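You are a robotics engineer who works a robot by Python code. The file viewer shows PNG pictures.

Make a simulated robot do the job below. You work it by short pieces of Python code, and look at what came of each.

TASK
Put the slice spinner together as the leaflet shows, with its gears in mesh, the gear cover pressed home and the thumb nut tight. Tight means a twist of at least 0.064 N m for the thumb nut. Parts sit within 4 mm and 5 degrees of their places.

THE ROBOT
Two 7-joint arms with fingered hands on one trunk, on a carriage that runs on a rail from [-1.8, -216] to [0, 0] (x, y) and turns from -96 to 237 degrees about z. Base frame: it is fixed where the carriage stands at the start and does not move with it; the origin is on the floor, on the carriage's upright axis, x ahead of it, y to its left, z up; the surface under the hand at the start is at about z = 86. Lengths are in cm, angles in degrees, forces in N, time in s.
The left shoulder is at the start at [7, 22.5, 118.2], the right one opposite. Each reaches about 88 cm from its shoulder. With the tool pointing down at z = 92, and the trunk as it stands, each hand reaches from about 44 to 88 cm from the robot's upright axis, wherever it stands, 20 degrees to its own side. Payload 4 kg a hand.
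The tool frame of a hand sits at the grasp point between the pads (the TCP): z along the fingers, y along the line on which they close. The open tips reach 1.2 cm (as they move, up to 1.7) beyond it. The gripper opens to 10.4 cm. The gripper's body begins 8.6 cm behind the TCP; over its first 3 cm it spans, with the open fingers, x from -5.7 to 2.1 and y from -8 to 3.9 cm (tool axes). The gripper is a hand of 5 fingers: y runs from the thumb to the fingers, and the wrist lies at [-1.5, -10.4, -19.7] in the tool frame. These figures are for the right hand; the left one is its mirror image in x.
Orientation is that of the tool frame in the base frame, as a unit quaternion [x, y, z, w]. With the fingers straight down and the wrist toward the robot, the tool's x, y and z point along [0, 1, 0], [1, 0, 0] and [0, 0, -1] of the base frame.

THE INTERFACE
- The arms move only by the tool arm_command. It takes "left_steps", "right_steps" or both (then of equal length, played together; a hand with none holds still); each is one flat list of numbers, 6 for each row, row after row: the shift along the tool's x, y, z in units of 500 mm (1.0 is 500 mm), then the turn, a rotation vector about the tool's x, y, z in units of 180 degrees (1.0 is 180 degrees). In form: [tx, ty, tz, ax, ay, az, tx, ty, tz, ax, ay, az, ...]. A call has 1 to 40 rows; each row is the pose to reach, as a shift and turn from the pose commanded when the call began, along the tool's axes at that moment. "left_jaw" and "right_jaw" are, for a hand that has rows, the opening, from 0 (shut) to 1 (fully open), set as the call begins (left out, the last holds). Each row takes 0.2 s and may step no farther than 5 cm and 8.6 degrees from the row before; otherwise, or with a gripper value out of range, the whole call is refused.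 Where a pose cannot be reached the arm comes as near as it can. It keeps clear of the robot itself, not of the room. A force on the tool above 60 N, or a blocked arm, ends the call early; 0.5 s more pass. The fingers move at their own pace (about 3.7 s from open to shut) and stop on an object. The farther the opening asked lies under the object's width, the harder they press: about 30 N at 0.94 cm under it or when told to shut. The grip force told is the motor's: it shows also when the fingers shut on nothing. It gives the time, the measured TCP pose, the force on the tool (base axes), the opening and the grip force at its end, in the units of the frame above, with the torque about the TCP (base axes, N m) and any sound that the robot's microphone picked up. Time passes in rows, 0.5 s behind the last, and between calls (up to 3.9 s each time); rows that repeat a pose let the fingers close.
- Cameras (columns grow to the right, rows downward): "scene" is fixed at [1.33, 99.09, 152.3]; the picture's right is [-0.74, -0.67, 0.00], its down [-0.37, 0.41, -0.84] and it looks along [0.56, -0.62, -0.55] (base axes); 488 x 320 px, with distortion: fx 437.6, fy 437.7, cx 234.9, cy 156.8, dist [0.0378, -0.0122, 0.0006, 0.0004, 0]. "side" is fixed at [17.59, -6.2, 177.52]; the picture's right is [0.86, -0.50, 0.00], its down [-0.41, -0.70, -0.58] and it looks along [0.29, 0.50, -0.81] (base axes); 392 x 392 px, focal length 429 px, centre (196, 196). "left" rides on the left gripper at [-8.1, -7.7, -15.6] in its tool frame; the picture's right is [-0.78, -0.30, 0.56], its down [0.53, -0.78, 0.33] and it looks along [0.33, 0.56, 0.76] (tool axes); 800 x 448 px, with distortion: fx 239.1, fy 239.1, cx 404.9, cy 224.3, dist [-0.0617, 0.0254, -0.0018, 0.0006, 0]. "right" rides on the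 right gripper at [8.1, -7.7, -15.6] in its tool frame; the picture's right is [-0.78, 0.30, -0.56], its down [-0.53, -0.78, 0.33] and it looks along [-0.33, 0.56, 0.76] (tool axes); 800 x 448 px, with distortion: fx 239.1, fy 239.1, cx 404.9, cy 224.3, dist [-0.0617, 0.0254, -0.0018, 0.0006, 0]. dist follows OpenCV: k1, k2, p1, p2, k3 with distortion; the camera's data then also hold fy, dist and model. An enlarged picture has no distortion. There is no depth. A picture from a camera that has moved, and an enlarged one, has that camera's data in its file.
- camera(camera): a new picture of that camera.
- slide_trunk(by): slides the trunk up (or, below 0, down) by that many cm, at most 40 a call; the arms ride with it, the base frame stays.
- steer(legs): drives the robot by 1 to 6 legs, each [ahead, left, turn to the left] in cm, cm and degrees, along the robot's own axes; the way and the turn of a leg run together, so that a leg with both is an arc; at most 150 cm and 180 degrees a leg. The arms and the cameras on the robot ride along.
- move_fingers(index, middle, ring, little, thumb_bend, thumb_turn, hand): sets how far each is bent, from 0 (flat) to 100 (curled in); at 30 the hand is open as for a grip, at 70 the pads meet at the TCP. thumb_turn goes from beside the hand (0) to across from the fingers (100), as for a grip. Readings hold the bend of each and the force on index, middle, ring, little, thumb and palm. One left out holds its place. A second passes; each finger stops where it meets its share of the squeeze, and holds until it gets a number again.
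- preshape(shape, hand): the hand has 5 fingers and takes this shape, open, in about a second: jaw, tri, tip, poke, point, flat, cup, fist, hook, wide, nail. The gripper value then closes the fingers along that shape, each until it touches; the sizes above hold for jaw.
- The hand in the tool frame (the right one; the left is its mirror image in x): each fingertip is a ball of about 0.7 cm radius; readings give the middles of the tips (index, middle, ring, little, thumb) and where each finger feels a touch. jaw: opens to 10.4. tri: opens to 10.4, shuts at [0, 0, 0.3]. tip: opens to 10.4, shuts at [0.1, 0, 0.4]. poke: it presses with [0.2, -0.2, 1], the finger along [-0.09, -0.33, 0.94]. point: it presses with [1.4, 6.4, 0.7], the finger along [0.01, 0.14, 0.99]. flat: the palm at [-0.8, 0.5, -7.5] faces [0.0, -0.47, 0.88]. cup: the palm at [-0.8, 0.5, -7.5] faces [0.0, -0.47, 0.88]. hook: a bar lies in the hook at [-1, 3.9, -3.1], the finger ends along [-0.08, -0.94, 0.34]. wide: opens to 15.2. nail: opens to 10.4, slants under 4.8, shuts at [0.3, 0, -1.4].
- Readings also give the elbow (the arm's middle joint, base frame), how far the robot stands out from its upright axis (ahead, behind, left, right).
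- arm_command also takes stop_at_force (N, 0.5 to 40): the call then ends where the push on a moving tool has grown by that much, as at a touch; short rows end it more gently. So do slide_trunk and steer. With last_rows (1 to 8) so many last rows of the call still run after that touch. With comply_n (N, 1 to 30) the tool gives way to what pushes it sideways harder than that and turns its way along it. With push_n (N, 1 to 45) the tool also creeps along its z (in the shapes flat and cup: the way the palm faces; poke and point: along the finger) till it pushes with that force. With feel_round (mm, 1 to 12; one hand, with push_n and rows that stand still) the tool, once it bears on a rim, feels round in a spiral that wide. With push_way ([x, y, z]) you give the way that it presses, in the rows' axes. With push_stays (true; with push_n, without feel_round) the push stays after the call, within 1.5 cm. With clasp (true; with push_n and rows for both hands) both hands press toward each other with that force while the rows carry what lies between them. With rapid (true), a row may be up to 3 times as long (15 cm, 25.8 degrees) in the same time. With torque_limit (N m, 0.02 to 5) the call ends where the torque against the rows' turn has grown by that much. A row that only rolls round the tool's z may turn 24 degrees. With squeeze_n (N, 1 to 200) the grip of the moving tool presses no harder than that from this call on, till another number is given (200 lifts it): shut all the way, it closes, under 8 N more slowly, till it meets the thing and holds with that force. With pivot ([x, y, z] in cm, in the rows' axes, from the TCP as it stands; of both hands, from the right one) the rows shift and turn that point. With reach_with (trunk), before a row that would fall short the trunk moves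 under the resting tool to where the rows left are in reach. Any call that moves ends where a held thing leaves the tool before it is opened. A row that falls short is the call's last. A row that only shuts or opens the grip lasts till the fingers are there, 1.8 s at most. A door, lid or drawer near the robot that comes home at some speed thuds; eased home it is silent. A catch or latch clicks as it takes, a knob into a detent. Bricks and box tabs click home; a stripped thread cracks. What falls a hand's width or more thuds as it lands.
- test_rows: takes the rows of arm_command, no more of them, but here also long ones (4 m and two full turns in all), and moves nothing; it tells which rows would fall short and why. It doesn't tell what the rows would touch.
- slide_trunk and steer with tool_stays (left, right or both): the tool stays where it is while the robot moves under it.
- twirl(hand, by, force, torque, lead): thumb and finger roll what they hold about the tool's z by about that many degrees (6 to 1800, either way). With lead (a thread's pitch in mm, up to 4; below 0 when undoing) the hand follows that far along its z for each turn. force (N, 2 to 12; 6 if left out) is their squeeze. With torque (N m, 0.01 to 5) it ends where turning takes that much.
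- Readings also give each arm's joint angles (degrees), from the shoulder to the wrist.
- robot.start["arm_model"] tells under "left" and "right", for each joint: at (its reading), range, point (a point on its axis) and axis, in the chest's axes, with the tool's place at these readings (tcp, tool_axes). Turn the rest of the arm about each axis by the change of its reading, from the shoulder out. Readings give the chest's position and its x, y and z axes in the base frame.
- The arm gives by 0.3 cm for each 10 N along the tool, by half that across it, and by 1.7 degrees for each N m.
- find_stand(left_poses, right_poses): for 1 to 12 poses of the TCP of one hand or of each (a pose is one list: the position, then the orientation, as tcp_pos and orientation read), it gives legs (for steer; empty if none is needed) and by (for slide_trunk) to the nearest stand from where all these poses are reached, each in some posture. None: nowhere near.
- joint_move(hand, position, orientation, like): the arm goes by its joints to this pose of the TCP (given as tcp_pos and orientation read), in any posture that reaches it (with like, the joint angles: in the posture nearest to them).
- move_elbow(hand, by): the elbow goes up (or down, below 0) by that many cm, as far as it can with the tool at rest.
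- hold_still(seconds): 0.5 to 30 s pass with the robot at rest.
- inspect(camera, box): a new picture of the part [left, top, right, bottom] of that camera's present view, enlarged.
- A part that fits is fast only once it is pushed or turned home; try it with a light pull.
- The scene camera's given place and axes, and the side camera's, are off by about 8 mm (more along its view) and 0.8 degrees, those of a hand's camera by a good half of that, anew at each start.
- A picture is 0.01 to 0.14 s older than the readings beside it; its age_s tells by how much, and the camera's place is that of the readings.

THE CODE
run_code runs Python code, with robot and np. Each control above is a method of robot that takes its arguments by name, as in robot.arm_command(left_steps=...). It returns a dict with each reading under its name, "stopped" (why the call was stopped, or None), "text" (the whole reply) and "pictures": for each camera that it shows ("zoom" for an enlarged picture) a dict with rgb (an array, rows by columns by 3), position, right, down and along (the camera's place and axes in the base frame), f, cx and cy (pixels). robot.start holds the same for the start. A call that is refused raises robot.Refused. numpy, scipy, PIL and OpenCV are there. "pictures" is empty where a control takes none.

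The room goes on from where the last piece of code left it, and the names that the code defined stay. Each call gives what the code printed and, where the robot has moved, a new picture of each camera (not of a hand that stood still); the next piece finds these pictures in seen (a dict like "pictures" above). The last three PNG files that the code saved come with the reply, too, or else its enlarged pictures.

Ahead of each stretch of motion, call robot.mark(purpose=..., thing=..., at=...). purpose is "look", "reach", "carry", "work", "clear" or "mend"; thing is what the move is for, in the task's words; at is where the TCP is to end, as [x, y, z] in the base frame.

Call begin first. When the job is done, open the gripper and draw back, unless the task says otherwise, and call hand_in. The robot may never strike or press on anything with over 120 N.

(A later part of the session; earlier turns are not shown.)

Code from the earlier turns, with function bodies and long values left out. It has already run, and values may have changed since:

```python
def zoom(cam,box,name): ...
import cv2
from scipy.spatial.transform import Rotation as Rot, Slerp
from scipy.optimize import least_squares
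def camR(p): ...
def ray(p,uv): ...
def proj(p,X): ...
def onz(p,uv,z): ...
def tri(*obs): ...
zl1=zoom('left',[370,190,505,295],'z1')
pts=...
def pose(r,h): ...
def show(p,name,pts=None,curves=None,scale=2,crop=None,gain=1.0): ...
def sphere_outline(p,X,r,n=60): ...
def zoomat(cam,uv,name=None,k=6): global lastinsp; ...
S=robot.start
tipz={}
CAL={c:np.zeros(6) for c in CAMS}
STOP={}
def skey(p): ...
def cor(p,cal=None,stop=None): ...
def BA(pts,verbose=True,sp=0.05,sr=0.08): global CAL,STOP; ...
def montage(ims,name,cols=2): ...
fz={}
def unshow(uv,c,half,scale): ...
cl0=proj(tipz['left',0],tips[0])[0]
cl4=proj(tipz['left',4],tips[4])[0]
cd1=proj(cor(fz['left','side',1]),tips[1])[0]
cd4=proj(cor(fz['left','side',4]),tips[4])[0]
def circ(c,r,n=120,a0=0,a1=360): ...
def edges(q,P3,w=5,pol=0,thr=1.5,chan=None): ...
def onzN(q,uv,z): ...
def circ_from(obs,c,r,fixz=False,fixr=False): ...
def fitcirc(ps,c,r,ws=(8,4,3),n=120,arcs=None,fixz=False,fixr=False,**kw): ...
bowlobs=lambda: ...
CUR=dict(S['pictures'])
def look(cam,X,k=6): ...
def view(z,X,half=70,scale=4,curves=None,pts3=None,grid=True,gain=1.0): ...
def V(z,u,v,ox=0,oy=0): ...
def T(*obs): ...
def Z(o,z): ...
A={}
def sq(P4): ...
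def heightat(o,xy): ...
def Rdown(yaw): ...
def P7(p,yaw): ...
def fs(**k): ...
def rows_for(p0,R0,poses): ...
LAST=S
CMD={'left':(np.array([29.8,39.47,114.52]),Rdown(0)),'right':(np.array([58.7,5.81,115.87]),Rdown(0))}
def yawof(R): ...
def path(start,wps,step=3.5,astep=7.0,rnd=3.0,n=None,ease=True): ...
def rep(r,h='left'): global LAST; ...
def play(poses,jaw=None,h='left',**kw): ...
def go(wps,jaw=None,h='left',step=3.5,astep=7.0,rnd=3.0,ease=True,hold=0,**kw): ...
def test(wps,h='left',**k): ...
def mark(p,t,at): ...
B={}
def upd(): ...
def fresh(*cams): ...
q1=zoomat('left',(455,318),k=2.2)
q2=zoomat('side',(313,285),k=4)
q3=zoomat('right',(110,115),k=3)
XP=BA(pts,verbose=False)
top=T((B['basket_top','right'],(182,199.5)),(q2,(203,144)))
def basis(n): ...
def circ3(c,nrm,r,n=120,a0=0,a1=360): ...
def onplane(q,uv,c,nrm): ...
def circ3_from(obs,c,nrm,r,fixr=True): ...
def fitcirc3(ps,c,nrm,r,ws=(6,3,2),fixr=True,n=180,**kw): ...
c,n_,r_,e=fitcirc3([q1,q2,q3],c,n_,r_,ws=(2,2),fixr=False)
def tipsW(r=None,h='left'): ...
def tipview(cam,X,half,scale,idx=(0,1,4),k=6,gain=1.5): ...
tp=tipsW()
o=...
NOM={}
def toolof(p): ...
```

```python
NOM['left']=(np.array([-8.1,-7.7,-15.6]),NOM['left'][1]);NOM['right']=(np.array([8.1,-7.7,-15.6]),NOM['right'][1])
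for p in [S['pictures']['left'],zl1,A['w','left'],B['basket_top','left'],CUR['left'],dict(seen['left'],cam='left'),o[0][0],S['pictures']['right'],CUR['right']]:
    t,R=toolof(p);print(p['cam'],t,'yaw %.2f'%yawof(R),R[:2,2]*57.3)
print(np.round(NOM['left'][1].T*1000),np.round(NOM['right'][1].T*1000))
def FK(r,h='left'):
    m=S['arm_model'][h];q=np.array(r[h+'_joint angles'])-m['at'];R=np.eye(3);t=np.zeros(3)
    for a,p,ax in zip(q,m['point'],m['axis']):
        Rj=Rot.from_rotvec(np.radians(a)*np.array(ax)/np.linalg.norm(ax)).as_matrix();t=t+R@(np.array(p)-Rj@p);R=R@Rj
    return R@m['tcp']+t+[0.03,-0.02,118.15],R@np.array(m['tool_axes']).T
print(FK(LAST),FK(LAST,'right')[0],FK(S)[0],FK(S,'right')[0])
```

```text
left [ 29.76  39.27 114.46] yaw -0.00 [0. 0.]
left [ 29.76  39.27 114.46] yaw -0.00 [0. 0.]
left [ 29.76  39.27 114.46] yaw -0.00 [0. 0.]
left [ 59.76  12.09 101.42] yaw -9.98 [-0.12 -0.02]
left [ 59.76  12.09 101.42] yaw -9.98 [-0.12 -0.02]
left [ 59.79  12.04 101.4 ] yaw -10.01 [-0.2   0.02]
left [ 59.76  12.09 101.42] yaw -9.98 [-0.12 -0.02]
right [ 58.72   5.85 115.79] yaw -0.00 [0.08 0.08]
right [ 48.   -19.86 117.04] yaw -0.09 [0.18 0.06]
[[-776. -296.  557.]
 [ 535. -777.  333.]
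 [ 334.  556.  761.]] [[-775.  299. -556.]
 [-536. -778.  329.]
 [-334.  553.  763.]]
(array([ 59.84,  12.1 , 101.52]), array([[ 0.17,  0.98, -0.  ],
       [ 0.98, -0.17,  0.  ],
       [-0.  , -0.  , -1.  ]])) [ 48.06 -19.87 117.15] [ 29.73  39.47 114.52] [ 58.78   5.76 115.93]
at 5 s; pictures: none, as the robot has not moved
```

```python
tp=tipsW()+np.array([0,-0.05,0.08])
KNOWN=[]
def addk(o,X,s=0.12): KNOWN.append((o[0],o[1],np.array(X),s))
addk(V(o[0][0],372,205),tp[0]);addk(V(o[0][0],183,325),tp[1]);addk(V(o[1][0],868,268,600),tp[4])
addk(V(o[2][0],1618,336,1200),tp[0]);addk(V(o[2][0],1388,140,1200),tp[1]);addk(V(o[3][0],310,845,0,600),tp[4])
addk(V(o[4][0],1000,980,600,600),tp[0]);addk(V(o[5][0],1462,868,1200,600),tp[1]);addk(V(o[5][0],1573,826,1200,600),tp[0])
t0=tipsW(S)
addk((tipz['left',0],unshow((278,250),cl0,(150,150),2)),t0[0]);addk((tipz['left',0],unshow((122,372),cl0,(150,150),2)),t0[1]);addk((tipz['left',4],unshow((300,285),cl4,(150,150),2)),t0[4])
addk((fz['left','side',1],unshow((335,338),cd1,(90,80),3)),t0[0]);addk((fz['left','side',4],unshow((275,232),cd4,(90,80),3)),t0[4])
XP=BA(pts,sp=0.08,sr=0.1)
for p,uv,Xk,s in KNOWN:
    oo,d=ray(cor(p,None,{}),uv);print(p['cam'],oo+d*((Xk-oo)@d)-Xk)
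for k,v in STOP.items(): print(k,v[:3],np.degrees(v[3:]))
c,n_,r_,e=circ3_from([(cor(q1),[(385,24),(573,230),(400,427),(245,320),(280,75)]),(cor(q2),[(32,165),(190,335),(358,230),(105,47)]),(cor(q3),[(20,155),(220,42),(604,245),(380,372)])],top[0]-[0,0,3.9],[0,0,1],8.44,False)
c,n_,r_,e=fitcirc3([q1,q2,q3],c,n_,r_,ws=(2,2),fixr=False);print(c,n_*57.3,r_,e)
print(sq([Z(V(o[3][0],u,v,0,600),c[2]+3.9) for u,v in [(312,975),(406,962),(447,993),(381,1015)]]))
```

```text
scene [-0.42 -0.11  0.27] [ 0.04 -0.21 -0.02] +- [0.26 0.34 0.25] [0.17 0.13 0.18]
side [ 0.35 -0.07  0.36] [-0.03 -0.04  0.23] +- [0.21 0.21 0.17] [0.15 0.13 0.1 ]
left [0.19 0.39 0.46] [0.1  0.04 0.32] +- [0.07 0.07 0.1 ] [0.14 0.15 0.13]
right [-0.22  0.11 -0.15] [ 0.06  0.13 -0.63] +- [0.12 0.13 0.15] [0.15 0.21 0.16]
gear_top [42.2  50.14 90.97] [0.1  0.11 0.13] [0.2, 0.4, 0.2]
pin_top [42.63 58.26 87.72] [0.11 0.12 0.14] [0.0, 0.0]
cover_hole [44.1  37.6  88.15] [0.08 0.08 0.12] [0.1, 0.1, 0.1]
crank_hub [42.77 19.78 87.55] [0.07 0.08 0.11] [0.2, 0.4, 0.8, 1.1]
nut_top [44.45 10.45 87.84] [0.07 0.08 0.11] [0.2, 0.5, 0.5, 1.9, 0.1, 0.0]
bowlpin_top [60.12 33.48 91.04] [0.08 0.07 0.1 ] [0.3, 0.5, 0.4, 0.6, 0.2]
basket_top [60.07 12.27 97.83] [0.08 0.06 0.1 ] [0.7, 0.4, 0.2]
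lid_hole [59.54 60.4  87.25] [0.13 0.12 0.16] [0.1, 0.1]
post_top [60.09 55.85 93.5 ] [0.11 0.1  0.14] [0.1, 0.1]
peg1 [63.41 52.57 88.55] [0.16 0.23 0.29] [1.1, 0.9]
peg2 [56.12 61.52 87.95] [0.13 0.12 0.16] [0.5, 1.2, 1.8]
peg3 [62.52 62.34 87.99] [0.14 0.12 0.16] [0.2, 0.2]
peg4 [57.28 52.19 87.86] [0.12 0.11 0.15] [1.2, 1.2]
l_scr1 [ 35.03  37.98 115.87] [0.08 0.08 0.11] [0.1, 0.1]
l_scr2 [ 34.19  37.78 118.23] [0.08 0.08 0.1 ] [0.2, 0.4]
l_scr3 [ 24.47  38.41 116.56] [0.08 0.15 0.23] [0.0, 0.0]
gsq1 [41.4  50.77 90.95] [0.1  0.11 0.13] [0.1, 1.1, 0.9]
gsq2 [41.61 49.33 90.94] [0.09 0.1  0.13] [0.5, 0.2, 0.6]
gsq3 [43.03 49.54 90.99] [0.09 0.1  0.13] [0.1, 0.9, 0.6]
gsq4 [42.82 50.99 90.98] [0.1  0.1  0.13] [0.2, 0.5, 0.5]
left [0.   0.11 0.04]
left [ 0.04 -0.01  0.03]
left [0.09 0.06 0.06]
right [0.02 0.1  0.08]
right [ 0.   -0.03 -0.02]
right [ 0.06 -0.03  0.01]
side [0.02 0.04 0.02]
scene [-0.04 -0.04  0.02]
scene [ 0.02 -0.02  0.05]
left [-0.   -0.06 -0.03]
left [-0.03 -0.07 -0.06]
left [-0.06 -0.07 -0.05]
side [-0.05  0.   -0.01]
side [-0.01 -0.06 -0.04]
('left', np.float64(22.06), np.float64(31.17), np.float64(130.06)) [-0.02  0.    0.03] [ 0.07 -0.   -0.  ]
('left', np.float64(50.8), np.float64(5.45), np.float64(117.04)) [ 0.   -0.   -0.08] [-0.06  0.02 -0.04]
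('right', np.float64(40.26), np.float64(-11.76), np.float64(132.62)) [-0.01  0.01  0.  ] [0.01 0.01 0.  ]
('right', np.float64(51.0), np.float64(13.93), np.float64(131.39)) [0.02 0.02 0.02] [-0.02 -0.05  0.02]
[57.84 14.19 93.8 ] [ 1.54 -0.53 57.28] 8.487987654810071 0.028032218587024538
(array([57.87, 14.29]), np.float64(-8.1), 0.397)
at 5 s; pictures: none, as the robot has not moved
```

```python
mark('reach','basket',[57.85,14.15,94.2])
r=go([([57.95,14.2,99.8],-10),([57.95,14.2,94.25],-10)],step=1.6,rnd=1.2)
print(r['left_elbow'],r['left_fingertips'])
fresh('left','right','side','scene')
X=np.array([57.85,14.15,95.1])
D=[look('left',X),look('right',X),look('side',X)]
montage([view(z,X,s,300/s,curves=[circ(X,1.2,200)],pts3=[X+[0,0,2.75]]) for z,s in zip(D,[200,150,75])],'m1',3)
```

```text
t 6.5 stopped: None | tcp [57.96 14.19 94.23] yaw -10.0 z-axis [-0.2  0.1] | F [-0.3, 0.3, 0.0] M [-0.01, 0.03, 0.02] | gap 4.64 grip 0.0 [0.0, 0.0, 0.0, 0.0, 0.0, 0.0]
    ["left joints allow a turn about the tool's z of: [200.0, -130.0]"]
[31.05, 43.39, 105.45] [[-0.89, 3.14, 0.42], [0.94, 3.1, 0.33], [2.5, -0.62, -5.45], [3.64, -0.84, -6.36], [-0.09, -3.22, 0.3]]
at 7 s; pictures: scene, left, side, m1.png
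```

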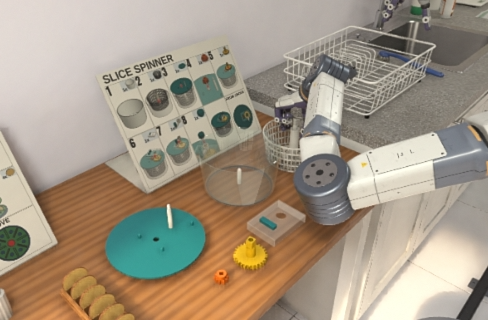

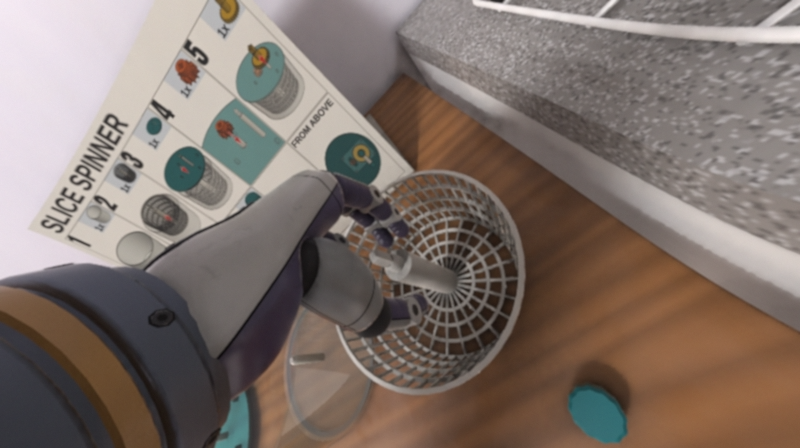

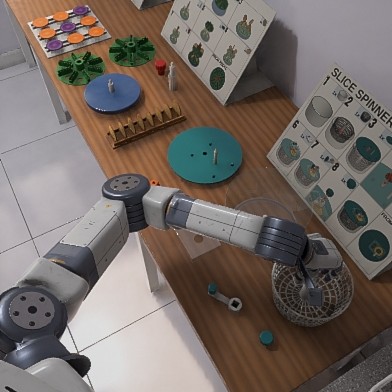

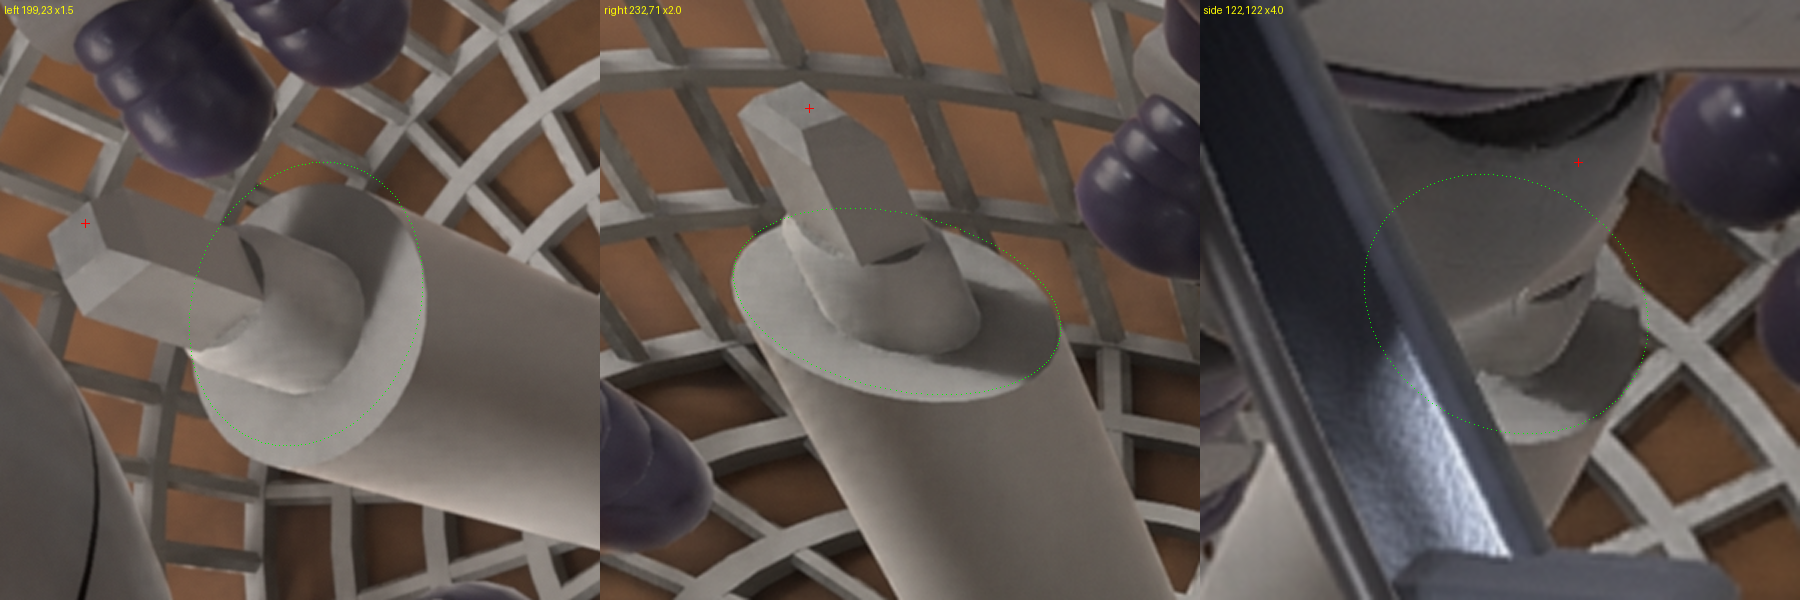

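```python
r=play([CMD['left']],jaw=0.0,squeeze_n=16)
print(r['left_fingertips'],r['text'])
```

```text
t 8.6 stopped: None | tcp [57.96 14.18 94.22] yaw -10.0 z-axis [-0.2  0.1] | F [1.0, -0.7, 0.3] M [-0.05, 0.01, -0.01] | gap 1.57 grip 16.0 [7.5, 6.2, 0.0, 0.0, 13.8, 0.1]
    ['left_mean force: [-0.12, -0.14, 0.17]', 'left_touch: [[-0.58, 1.01, 0.39], [0.63, 0.92, 0.29], -, -, [-0.12, -1.31, 0.3]]', 'right_mean force: [0.17, -0.06, 0.24]', "left joints allow a turn about the tool's z of: [200.0, -130.0]"]
[[-0.84, 1.36, 0.39], [0.85, 1.14, 0.33], [2.45, -0.66, -6.02], [3.63, -0.73, -6.57], [0.01, -1.77, 0.25]] time_s: 8.6
left_tcp_pos: [57.96, 14.18, 94.22]
left_orientation: [0.766, 0.643, -0.001, -0.002]
left_ft_force: [1.0, -0.7, 0.3]
left_mean force: [-0.12, -0.14, 0.17]
left_moment: [-0.05, 0.01, -0.01]
left_finger_gap: 1.57
left_grip_force: 16.0
left_shape: tri
left_bend: [65.0, 66.0, 98.0, 100.0, 62.0, 100.0]
left_finger forces: [7.5, 6.2, 0.0, 0.0, 13.8, 0.1]
left_fingertips: [[-0.84, 1.36, 0.39], [0.85, 1.14, 0.33], [2.45, -0.66, -6.02], [3.63, -0.73, -6.57], [0.01, -1.77, 0.25]]
left_touch: [[-0.58, 1.01, 0.39], [0.63, 0.92, 0.29], -, -, [-0.12, -1.31, 0.3]]
left_joint angles: [60.1, 40.6, -59.2, 109.5, 44.0, -81.7, 48.1]
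left_elbow: [31.05, 43.39, 105.45]
right_tcp_pos: [48.14, -19.85, 117.14]
right_orientation: [0.707, 0.707, 0.001, 0.0]
right_ft_force: [0.0, -0.6, 0.0]
right_mean force: [0.17, -0.06, 0.24]
right_moment: [0.01, 0.02, 0.0]
right_finger_gap: 10.38
right_grip_force: 0.0
right_shape: jaw
right_bend: [30.0, 30.0, 30.0, 30.0, 30.0, 97.0]
right_finger forces: [0.0, 0.0, 0.0, 0.0, 0.1, 0.0]
right_fingertips: [[0.56, 5.78, 0.26], [-1.03, 5.88, 0.4], [-2.84, 5.94, -0.01], [-4.29, 5.63, -1.92], [0.01, -5.82, 0.16]]
right_joint angles: [110.0, 55.2, -76.4, 121.2, -98.4, 94.5, -115.5]
right_elbow: [26.52, -49.51, 125.52]
left joints allow a turn about the tool's z of: [200.0, -130.0]
trunk travel left (down, up): [-67.7, 26.3]
robot x, y, heading: [0.16, 0.3, 0.2]
stands out: [63.4, 22.8, 51.0, 238.1]
chest position: [0.0, 0.0, 118.13]
chest axes: [[1.0, 0.0, 0.0], [0.0, 1.0, 0.0], [0.0, 0.0, 1.0]]
at 9 s; pictures: scene, left, side
```

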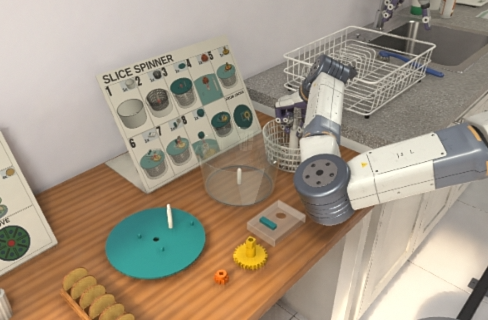

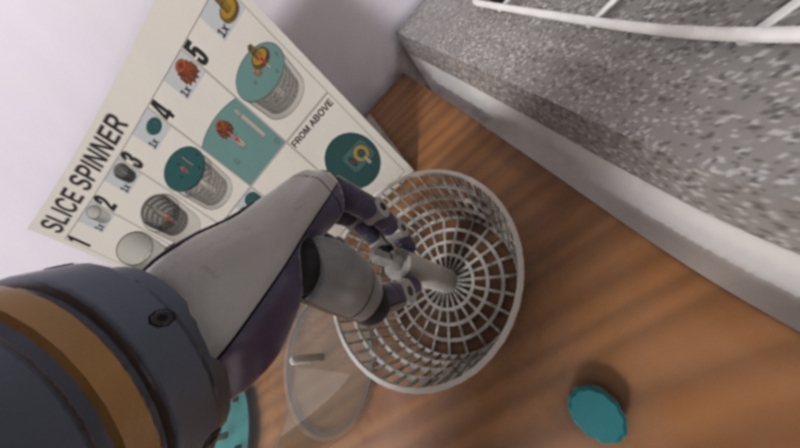

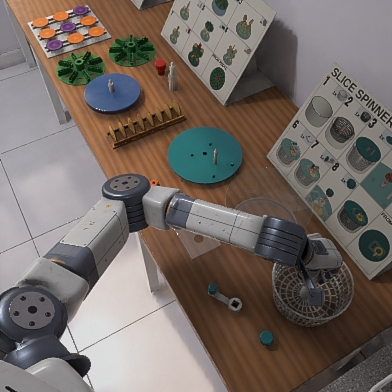

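```python
mark('carry','basket',[60.2,33.5,94.9])
w=[([57.9,13.7,108.3],-10),([60.25,33.5,108.3],8),([60.25,33.5,100.6],8)]
test(w,step=2.8,rnd=2.2)
r=go(w,step=2.8,rnd=2.2)
print(r['left_elbow'],r['left_fingertips'])
```

```text
every row is in reach
t 12.4 stopped: None | tcp [ 60.05  33.48 100.63] yaw 8.0 z-axis [-0.2  0.2] | F [-0.2, 0.1, -1.5] M [-0.03, -0.02, 0.0] | gap 1.44 grip 15.8 [7.3, 6.9, 0.1, 0.0, 14.1, 0.0]
    ['left_touch: [[-0.58, 1.01, 0.44], [0.57, 0.94, 0.45], -, -, [-0.11, -1.22, 0.28]]', "left joints allow a turn about the tool's z of: [180.0, -150.0]"]
[24.64, 50.37, 110.1] [[-0.84, 1.36, 0.39], [0.95, 1.19, 0.38], [2.5, -0.5, -6.68], [3.65, -0.58, -7.11], [-0.01, -1.76, 0.32]]
at 12 s; pictures: scene, left, side
```

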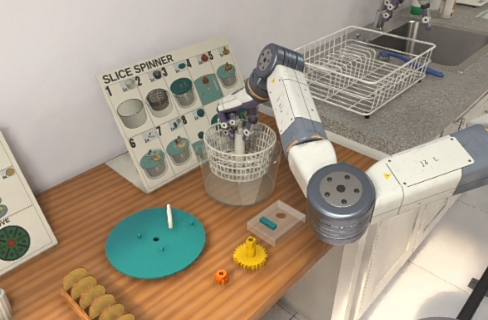

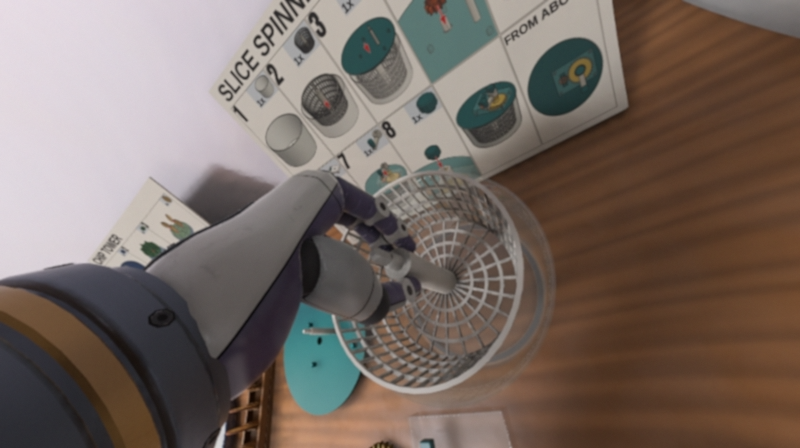

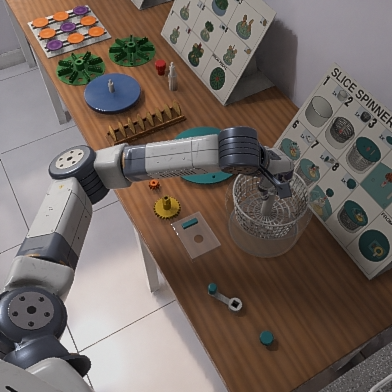

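```python
upd()
t,R=pose(LAST,'left');ax=t+R@[0,-0.13,0]
X=np.array([ax[0],ax[1],93.0])
D=[look('scene',X+[0,0,1]),look('side',X),look('left',X)]
cs=[circ(X-[0,0,0.25],1.2,120),circ(X+[0,0,4],1.2,120),circ(XP['bowlpin_top']-[0,0,.3],.5,60),circ(XP['bowlpin_top']-[0,0,4.4],.5,60)]
montage([view(z,X,s,330/s,curves=cs,gain=1.3) for z,s in zip(D,[110,110,220])],'m1',3)
for k in ['post_top','lid_hole','peg2']: B[k]=look('left',XP[k])
montage([view(B[k],XP[k],50,6,pts3=[XP[k]]) for k in ['post_top','lid_hole','peg2']],'m2',3)
```

```text
at 12 s; pictures: m1.png, m2.png
```

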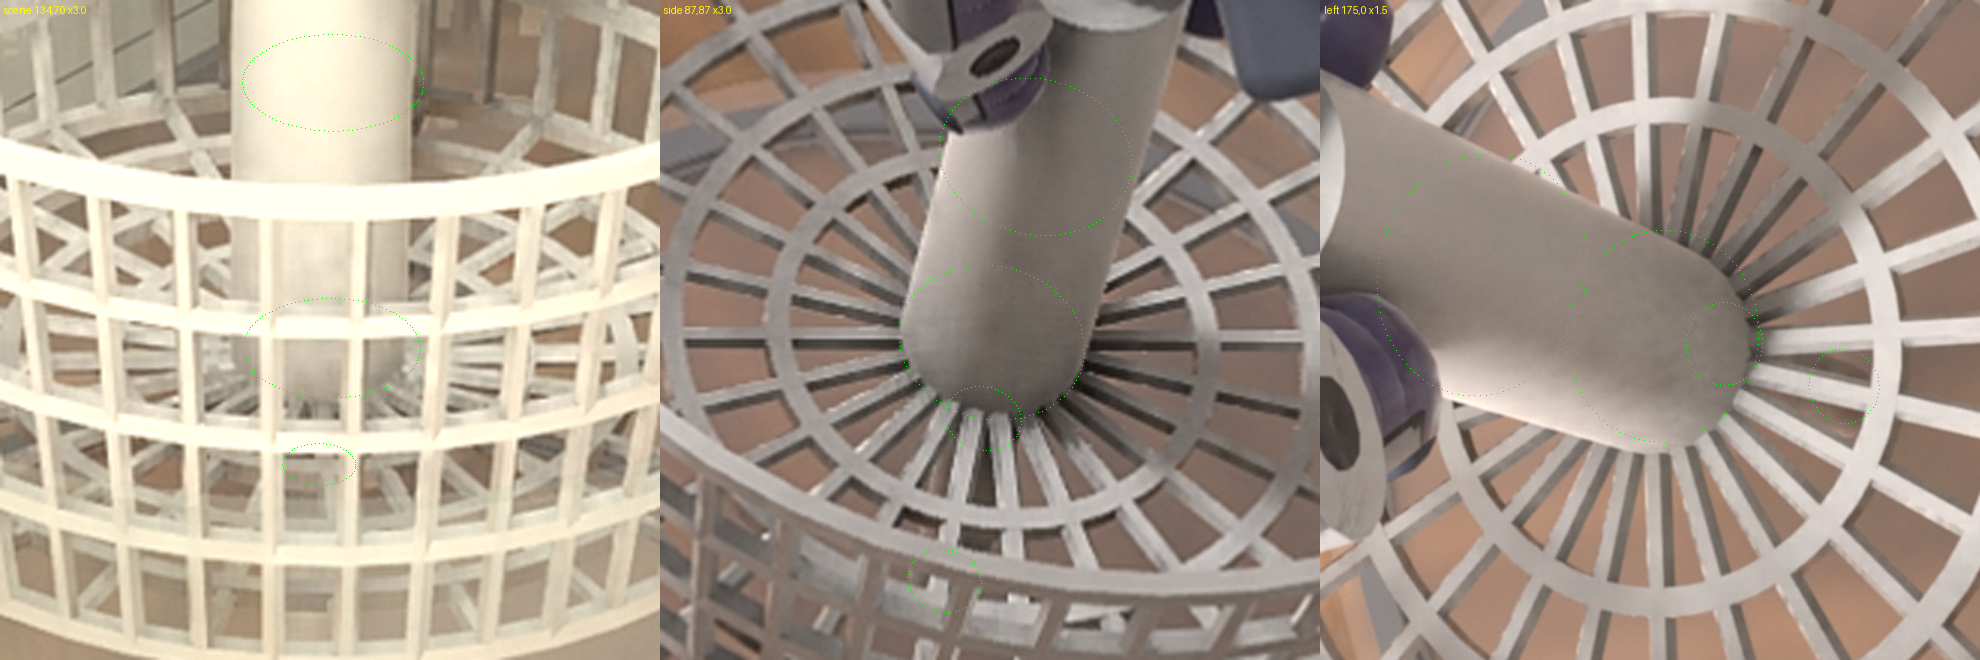

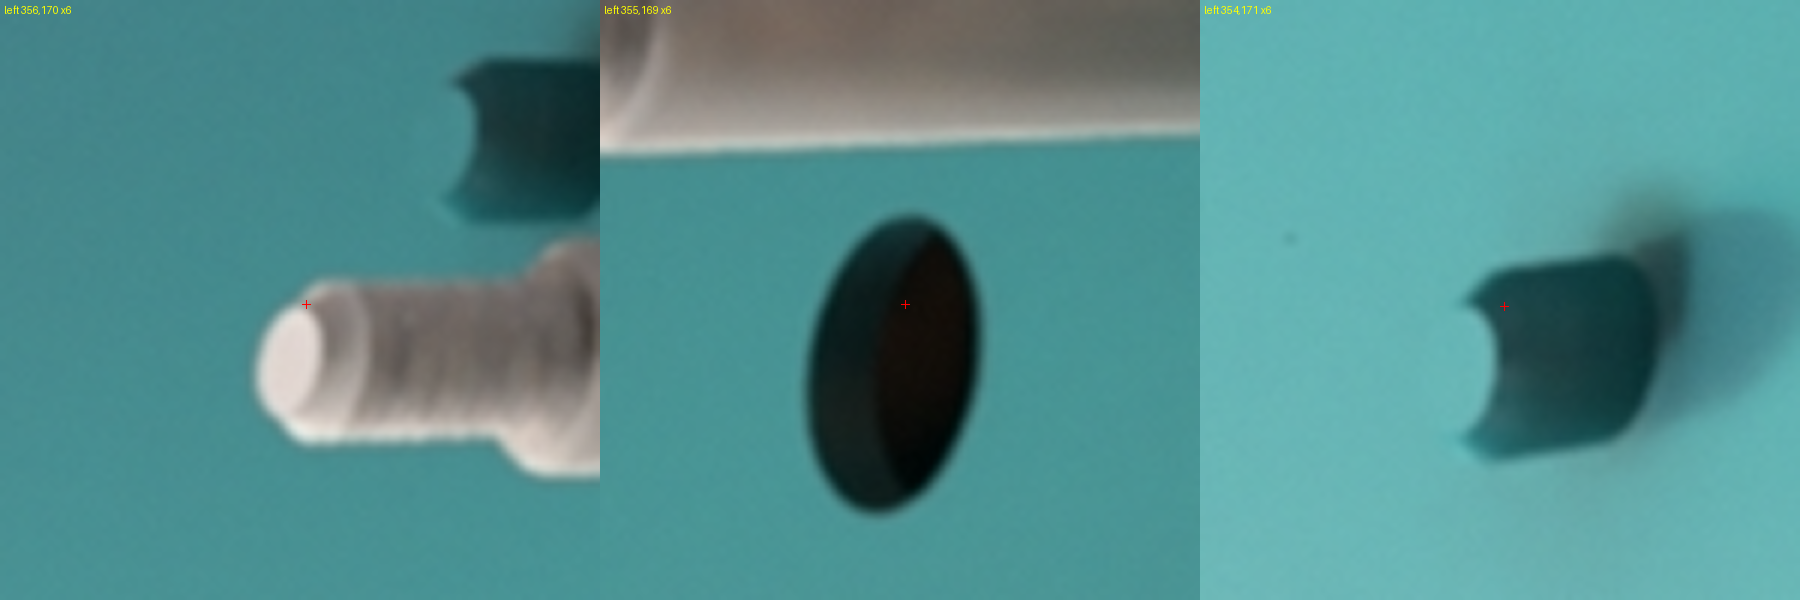

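```python
pts['post_top'].append(V(B['post_top'],289,362));pts['lid_hole'].append(V(B['lid_hole'],893,363,600));pts['peg2'].append(V(B['peg2'],1460,369,1200))
XP=BA(pts,False,sp=0.1,sr=0.1)
print(CAL['left'][:3],np.degrees(CAL['left'][3:]),toolof(D[2])[0],FK(LAST)[0]);print(STOP[skey(D[2])][:3])
def axis_xy(obs,z):
    # each obs: two points on the image of a near-vertical axis
    Am=[];b=[]
    for o1,o2 in obs:
        p,d1=ray(cor(o1[0]),o1[1]);_,d2=ray(cor(o2[0]),o2[1]);n=np.cross(d1,d2);n/=np.linalg.norm(n)
        Am.append(n[:2]);b.append(n@p-n[2]*z)
    return np.linalg.lstsq(np.array(Am),np.array(b),rcond=None)[0]
def cyl_sides(z,c0,c1,r,w=6,n=20):
    q=cor(z);c0=np.array(c0,float);c1=np.array(c1,float);s=np.cross(c1-c0,c0-q['position']);s/=np.linalg.norm(s);L=[]
    for sg in(1,-1):
        P=np.linspace(c0,c1,n)+sg*r*s;e=edges(q,P,w);l=cv2.fitLine(e.astype(np.float32),cv2.DIST_L1,0,.01,.01).ravel()
        L.append([l[2:]+l[:2]*((u-l[2:])@l[:2]) for u in proj(q,P[[0,-1]])])
    m=np.mean(L,0);return (z,m[0]),(z,m[1])
ob=[cyl_sides(D[0],[60.1,33.5,96],[60.1,33.5,99],1.2),cyl_sides(D[1],[60.05,33.5,93.3],[60.05,33.5,97],1.2,3)]
for z in (92.5,96,99): print(z,axis_xy(ob,z))
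print('pin',XP['bowlpin_top'])
c,n_,r_,e=fitcirc3([D[1],D[2]],np.array([60.05,33.5,92.75]),np.array([0,0,1.]),3.0,ws=(3,2),fixr=False);print(c,n_*57.3,r_,e)
```

```text
[0.18 0.37 0.45] [0.09 0.06 0.29] [ 59.93  33.41 100.55] [ 60.05  33.42 100.73]
[ 0.1  -0.04 -0.01]
92.5 [60.05 33.64]
96 [60.04 33.52]
99 [60.04 33.41]
pin [60.08 33.49 91.05]
[60.04 33.57 92.73] [-0.35  0.32 57.3 ] 2.998361152620433 0.008082710656541092
at 12 s; pictures: none, as the robot has not moved
```

```python
def sync(r,h='left',keepxy=True):
    p,R=pose(r,h);c=CMD[h][0].copy()
    if keepxy: c[2]=p[2]
    else: c=p
    CMD[h]=(c,CMD[h][1])
def down(z,dxy=(0,0),yaw=None,f=4,step=0.5,first=0.6,**kw):
    p,R=CMD['left'];R2=R if yaw is None else (Rdown(yaw) if np.isscalar(yaw) else yaw)
    a=np.array([p[0]+dxy[0],p[1]+dxy[1],p[2]-first]);b=np.array([a[0],a[1],z])
    r=play(path(CMD['left'],[(a,R2),(b,R2)],step=step,astep=3,rnd=0.01,ease=False),stop_at_force=f,**kw)
    if r['stopped']: sync(r)
    return r
r=down(94.4,(0.0,-0.09),f=4)
```

```text
t 15.6 stopped: stopped in row 13 (left hand): the force on the tool changed by as much as was asked; the commanded pose now lies on the row's line, as far along as the tool got | tcp [60.2  33.44 95.35] yaw 8.3 z-axis [0.1 0.1] | F [0.7, -0.1, -0.4] M [0.03, -0.03, 0.0] | gap 1.57 grip 16.5 [9.6, 7.8, 0.0, 0.1, 15.6, 0.0]
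    ['left_touch: [[-0.57, 1.03, 0.42], [0.57, 0.89, 0.39], -, -, [0.02, -1.29, 0.41]]', "left joints allow a turn about the tool's z of: [180.0, -150.0]", "stopped in row 13 (left hand): the force on the tool changed by as much as was asked; the commanded pose now lies on the row's line, as far along as the tool got"]
at 16 s; pictures: scene, left, side
```

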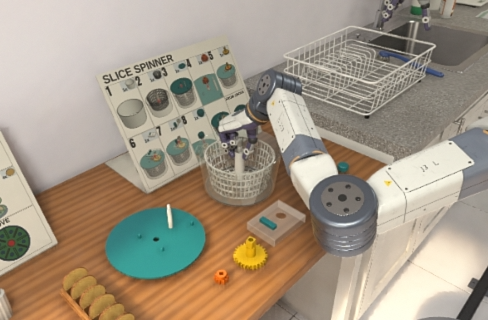

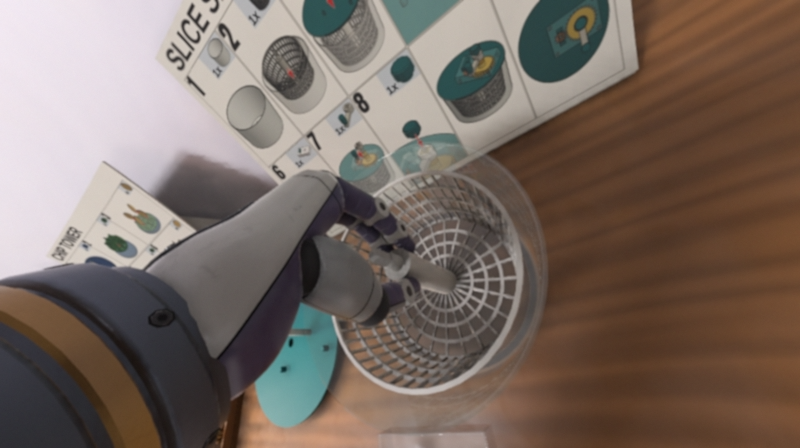

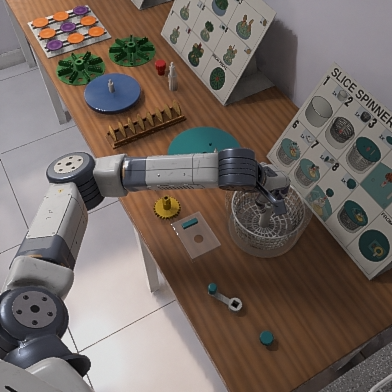

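```python
d=XP['lid_hole']-XP['post_top'];yl=np.degrees(np.arctan2(d[1],d[0]));print(yl,XP['post_top'],XP['lid_hole'])
p=CMD['left'][0];pt=XP['post_top']
w=[([p[0],p[1],104],8),([pt[0],pt[1]-2,102.5],yl-3),([pt[0]+0.05,pt[1],96.3],yl)]
test(w)
mark('clear','basket',[p[0],p[1],104])
r=play([CMD['left']],jaw=0.36)
mark('reach','lid',[pt[0],pt[1],89.3])
r=go(w,step=3,rnd=2.5)
print(r['left_elbow'],r['left_joint angles'])
```

```text
97.25116082487591 [60.03 55.84 93.52] [59.45 60.39 87.26]
every row is in reach
t 17.1 stopped: None | tcp [60.23 33.42 95.34] yaw 8.3 z-axis [0.1 0.1] | F [1.4, 0.4, 0.4] M [0.02, 0.03, 0.01] | gap 3.75 grip 0.0 [0.0, 0.0, 0.0, 0.0, 0.0, 0.0]
    ['left_mean force: [-0.09, 0.13, 0.27]', 'right_mean force: [-0.15, 0.22, -0.03]', "left joints allow a turn about the tool's z of: [180.0, -150.0]"]
t 21.6 stopped: None | tcp [60.04 55.96 96.25] yaw 97.2 z-axis [0. 0.] | F [0.4, 0.7, 1.2] M [-0.01, -0.02, 0.03] | gap 3.75 grip 0.0 [0.1, 0.0, 0.0, 0.0, 0.1, 0.0]
    ["left joints allow a turn about the tool's z of: [160.0, -40.0]"]
[28.52, 47.56, 109.75] [66.0, 50.4, -50.2, 65.8, 29.5, -108.6, 94.6]
at 22 s; pictures: scene, left, side
```

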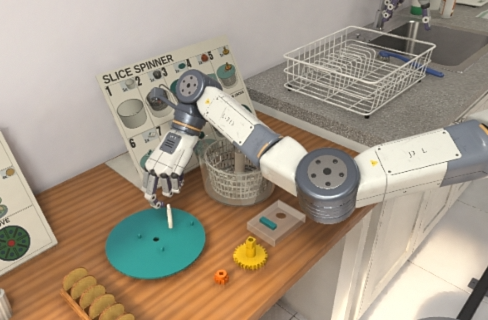

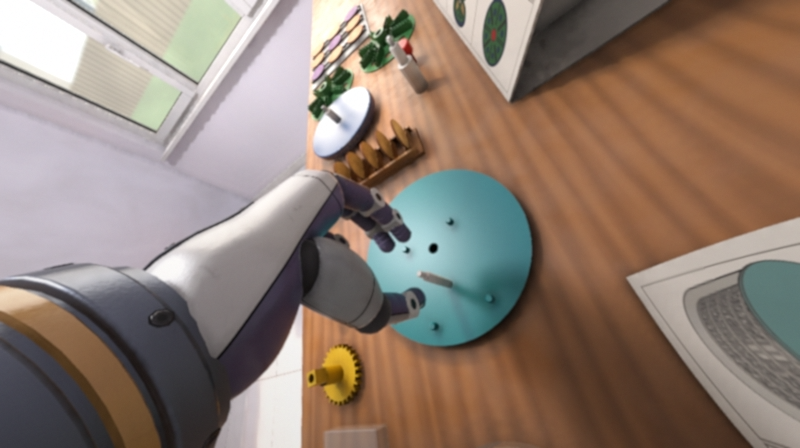

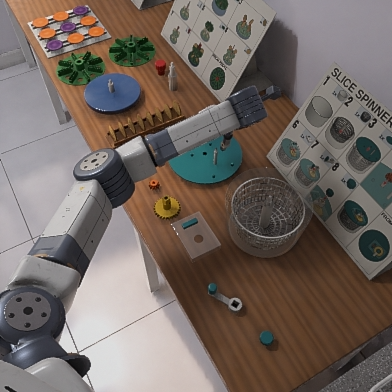

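```python
upd()
ks=['post_top','lid_hole','peg1','peg2','peg3','peg4','gear_top']
for k in ks: B[k]=look('left',XP[k])
B['pin_top']=look('side',XP['pin_top'])
montage([view(B[k],XP[k],50,4,pts3=[XP[k]]) for k in ks+['pin_top']],'m2',4)
X=np.array([60.08,33.49,97.6])
D=[look('scene',X),look('side',X)]
montage([view(z,X,60,5,curves=[circ([60.08,33.49,96.2],1.2)],pts3=[[60.08,33.49,98.95]]) for z in D],'m1')
```

```text
at 22 s; pictures: m2.png, m1.png
```

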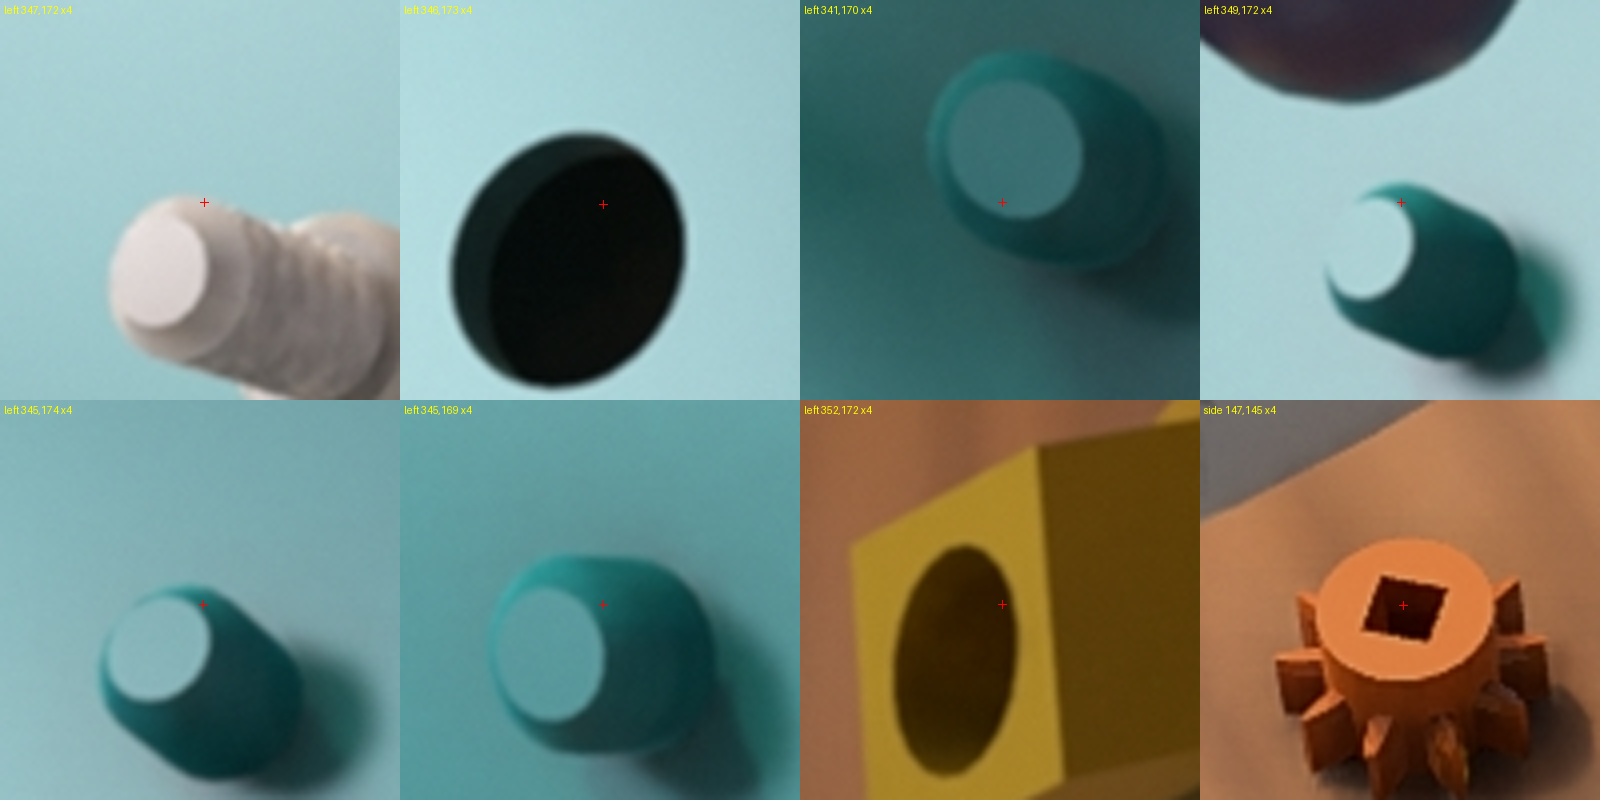

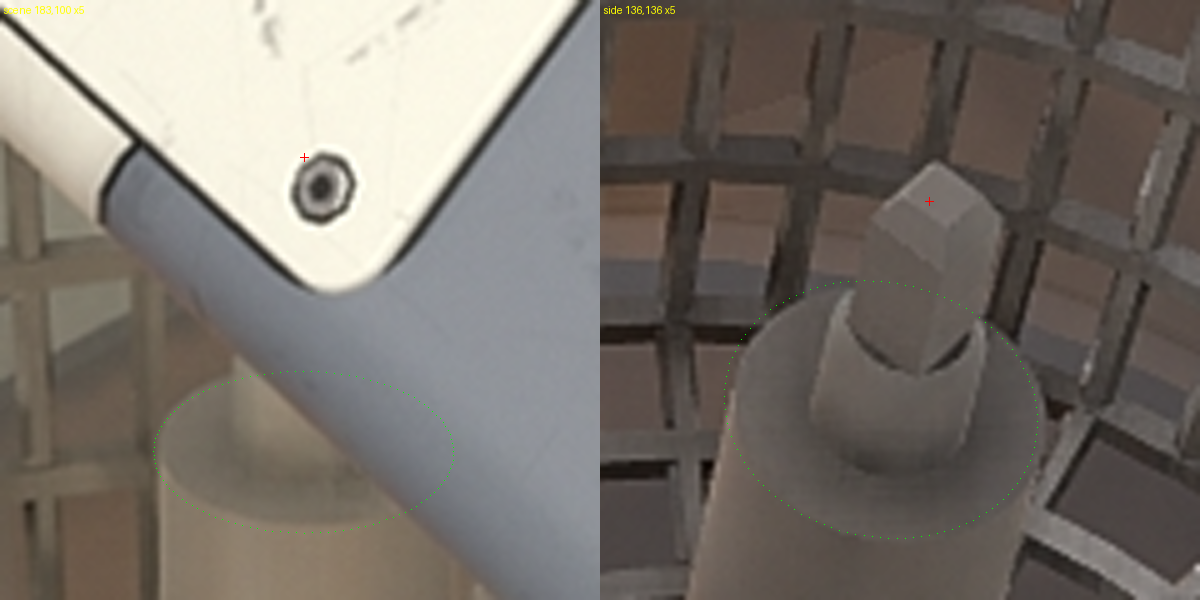

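```python
for k,(u,v),i in zip(ks+['pin_top'],[(159,270),(568,261),(1015,149),(1370,248),(159,650),(550,654),(956,660),(1405,608)],range(8)):
    pts[k].append(V(B[k],u,v,400*(i%4),400*(i//4)))
KNOWN=[(a,b,c,0.3) for a,b,c,d in KNOWN]
XP=BA(pts,True,sp=0.07,sr=0.1)
for k,v in STOP.items(): print(k[0],v[:3],np.degrees(v[3:]))
for p,uv,Xk,s in KNOWN:
    oo,d=ray(cor(p,None,{}),uv);print(p['cam'],oo+d*((Xk-oo)@d)-Xk,end='; ')
print();print(toolof(B['peg1'])[0],FK(LAST)[0],CMD['left'][0])
```

```text
scene [-0.13 -0.28  0.46] [ 0.03 -0.28 -0.12] +- [0.21 0.3  0.22] [0.16 0.12 0.14]
side [ 0.48 -0.14  0.31] [-0.1  -0.13  0.16] +- [0.19 0.17 0.2 ] [0.1  0.11 0.11]
left [0.2  0.31 0.34] [0.11 0.12 0.24] +- [0.08 0.08 0.12] [0.11 0.12 0.11]
right [-0.2   0.09 -0.33] [ 0.05  0.27 -0.68] +- [0.13 0.13 0.18] [0.16 0.2  0.15]
gear_top [42.07 49.94 91.18] [0.07 0.07 0.14] [0.3, 0.4, 0.1, 0.1]
pin_top [42.5  58.02 87.91] [0.08 0.08 0.14] [0.1, 0.2, 0.3]
cover_hole [43.99 37.44 88.36] [0.07 0.07 0.13] [0.1, 0.1, 0.1]
crank_hub [42.71 19.66 87.76] [0.07 0.08 0.14] [0.1, 0.3, 0.7, 0.8]
nut_top [44.4  10.35 88.05] [0.08 0.08 0.14] [0.4, 0.5, 0.5, 2.1, 0.2, 0.0]
bowlpin_top [60.02 33.35 91.2 ] [0.07 0.07 0.13] [0.3, 0.5, 0.7, 0.5, 0.2]
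basket_top [59.99 12.2  98.03] [0.09 0.08 0.14] [0.5, 0.4, 0.2]
lid_hole [59.34 60.16 87.42] [0.08 0.08 0.15] [0.8, 1.0, 0.3, 0.4]
post_top [59.93 55.65 93.66] [0.07 0.07 0.13] [0.2, 0.8, 0.3, 0.2]
peg1 [63.5  52.85 88.16] [0.08 0.08 0.16] [1.7, 0.6, 0.1]
peg2 [55.95 61.35 88.2 ] [0.08 0.08 0.15] [0.3, 0.6, 3.1, 0.6, 0.2]
peg3 [62.31 62.16 88.2 ] [0.08 0.09 0.15] [0.1, 0.6, 0.2]
peg4 [57.09 52.04 88.09] [0.07 0.07 0.14] [1.2, 1.4, 0.2]
l_scr1 [ 34.99  37.87 115.97] [0.08 0.08 0.14] [0.1, 0.2]
l_scr2 [ 34.15  37.67 118.33] [0.08 0.08 0.14] [0.1, 0.3]
l_scr3 [ 24.44  38.31 116.61] [0.08 0.14 0.24] [0.0, 0.1]
gsq1 [41.28 50.56 91.15] [0.07 0.07 0.14] [0.1, 1.1, 0.9]
gsq2 [41.49 49.14 91.15] [0.07 0.07 0.14] [0.4, 0.2, 0.6]
gsq3 [42.9  49.34 91.19] [0.07 0.07 0.14] [0.1, 0.9, 0.6]
gsq4 [42.7  50.79 91.18] [0.07 0.07 0.14] [0.3, 0.3, 0.4]
left [-0.03 -0.01  0.02] [0.08 0.01 0.02]
left [-0.01  0.02 -0.04] [-0.02  0.04 -0.04]
left [ 0.04 -0.01 -0.  ] [-0.04 -0.05 -0.03]
left [ 0.01  0.01 -0.  ] [-0.   -0.02 -0.  ]
right [-0.01  0.01  0.  ] [0.02 0.02 0.01]
right [0.   0.01 0.  ] [-0.06 -0.03  0.03]
left [0.04 0.04 0.04]; left [ 0.08 -0.07  0.03]; left [0.1  0.01 0.04]; right [0.04 0.12 0.12]; right [0.02 0.   0.02]; right [0.06 0.01 0.04]; side [0.05 0.02 0.03]; scene [-0.09 -0.16  0.15]; scene [-0.03 -0.13  0.19]; left [ 0.06 -0.12 -0.01]; left [ 0.03 -0.13 -0.05]; left [-0.06 -0.12 -0.07]; side [-0.06 -0.03 -0.04]; side [-0.03 -0.1  -0.07]; 
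[60.   55.76 96.07] [60.   55.86 96.19] [60.08 55.84 96.3 ]
at 22 s; pictures: none, as the robot has not moved
```

```python
r=go([([60.0,55.63,89.3],yl)],step=1.8,jaw=0.25)
r=play([CMD['left']],jaw=0.0,squeeze_n=30)
print(r['left_fingertips'],r['left_elbow'])
```

```text
t 23.2 stopped: None | tcp [59.94 55.64 89.16] yaw 97.2 z-axis [0. 0.] | F [-0.4, -0.2, 0.3] M [0.04, 0.01, 0.01] | gap 2.64 grip 0.1 [0.1, 0.0, 0.1, 0.0, 0.1, 0.0]
    ["left joints allow a turn about the tool's z of: [150.0, -40.0]"]
t 25.1 stopped: None | tcp [59.94 55.64 89.13] yaw 97.2 z-axis [ 0.  -0.1] | F [0.8, -0.1, 0.9] M [-0.02, 0.0, 0.0] | gap 0.07 grip 21.2 [1.4, 4.7, 0.1, 0.0, 0.0, 0.1]
    ['left_mean force: [0.02, 0.29, 0.1]', 'left_touch: [[-0.31, 1.26, -1.04], [0.5, 1.29, -0.65], -, -, -]', 'right_mean force: [0.13, -0.13, -0.12]', "left joints allow a turn about the tool's z of: [150.0, -40.0]"]
[[-0.79, 0.41, 0.3], [0.97, -0.05, 0.09], [2.48, -0.65, -5.94], [3.6, -0.68, -6.59], [0.03, 0.13, -0.14]] [27.7, 47.27, 107.05]
at 25 s; pictures: scene, left, side
```

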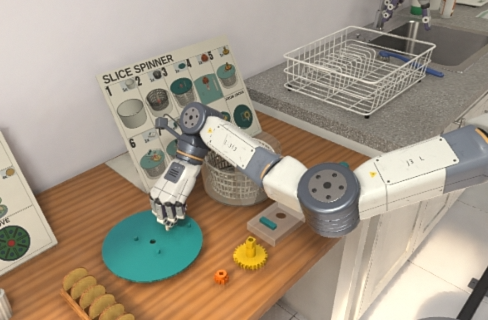

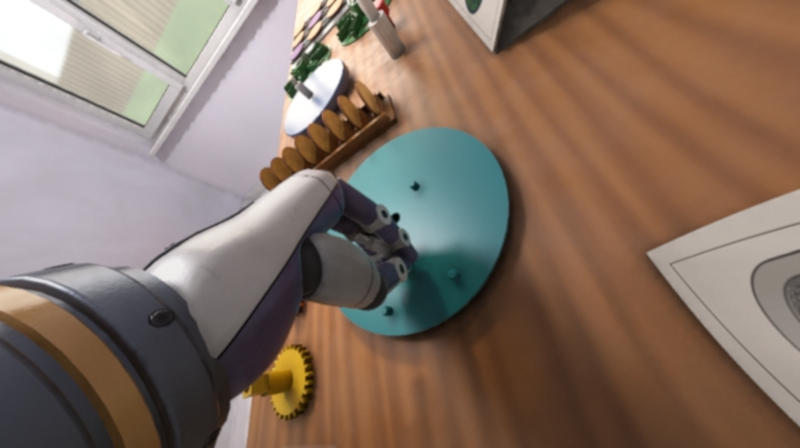

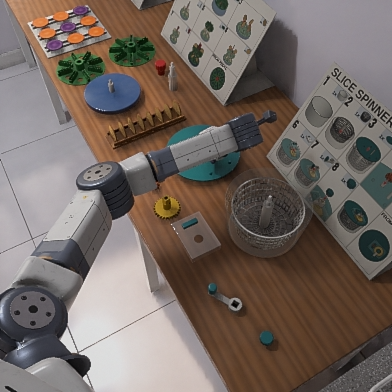

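```python
fresh('left','scene','side')
t,R=pose(LAST,'left')
D=[look('left',t,4),look('scene',t),look('side',t)]
montage([show(z,None,scale=s,gain=1.3) for z,s in zip(D,[1.2,1.8,1.5])],'m1',2)
```

```text
at 25 s; pictures: m1.png
```

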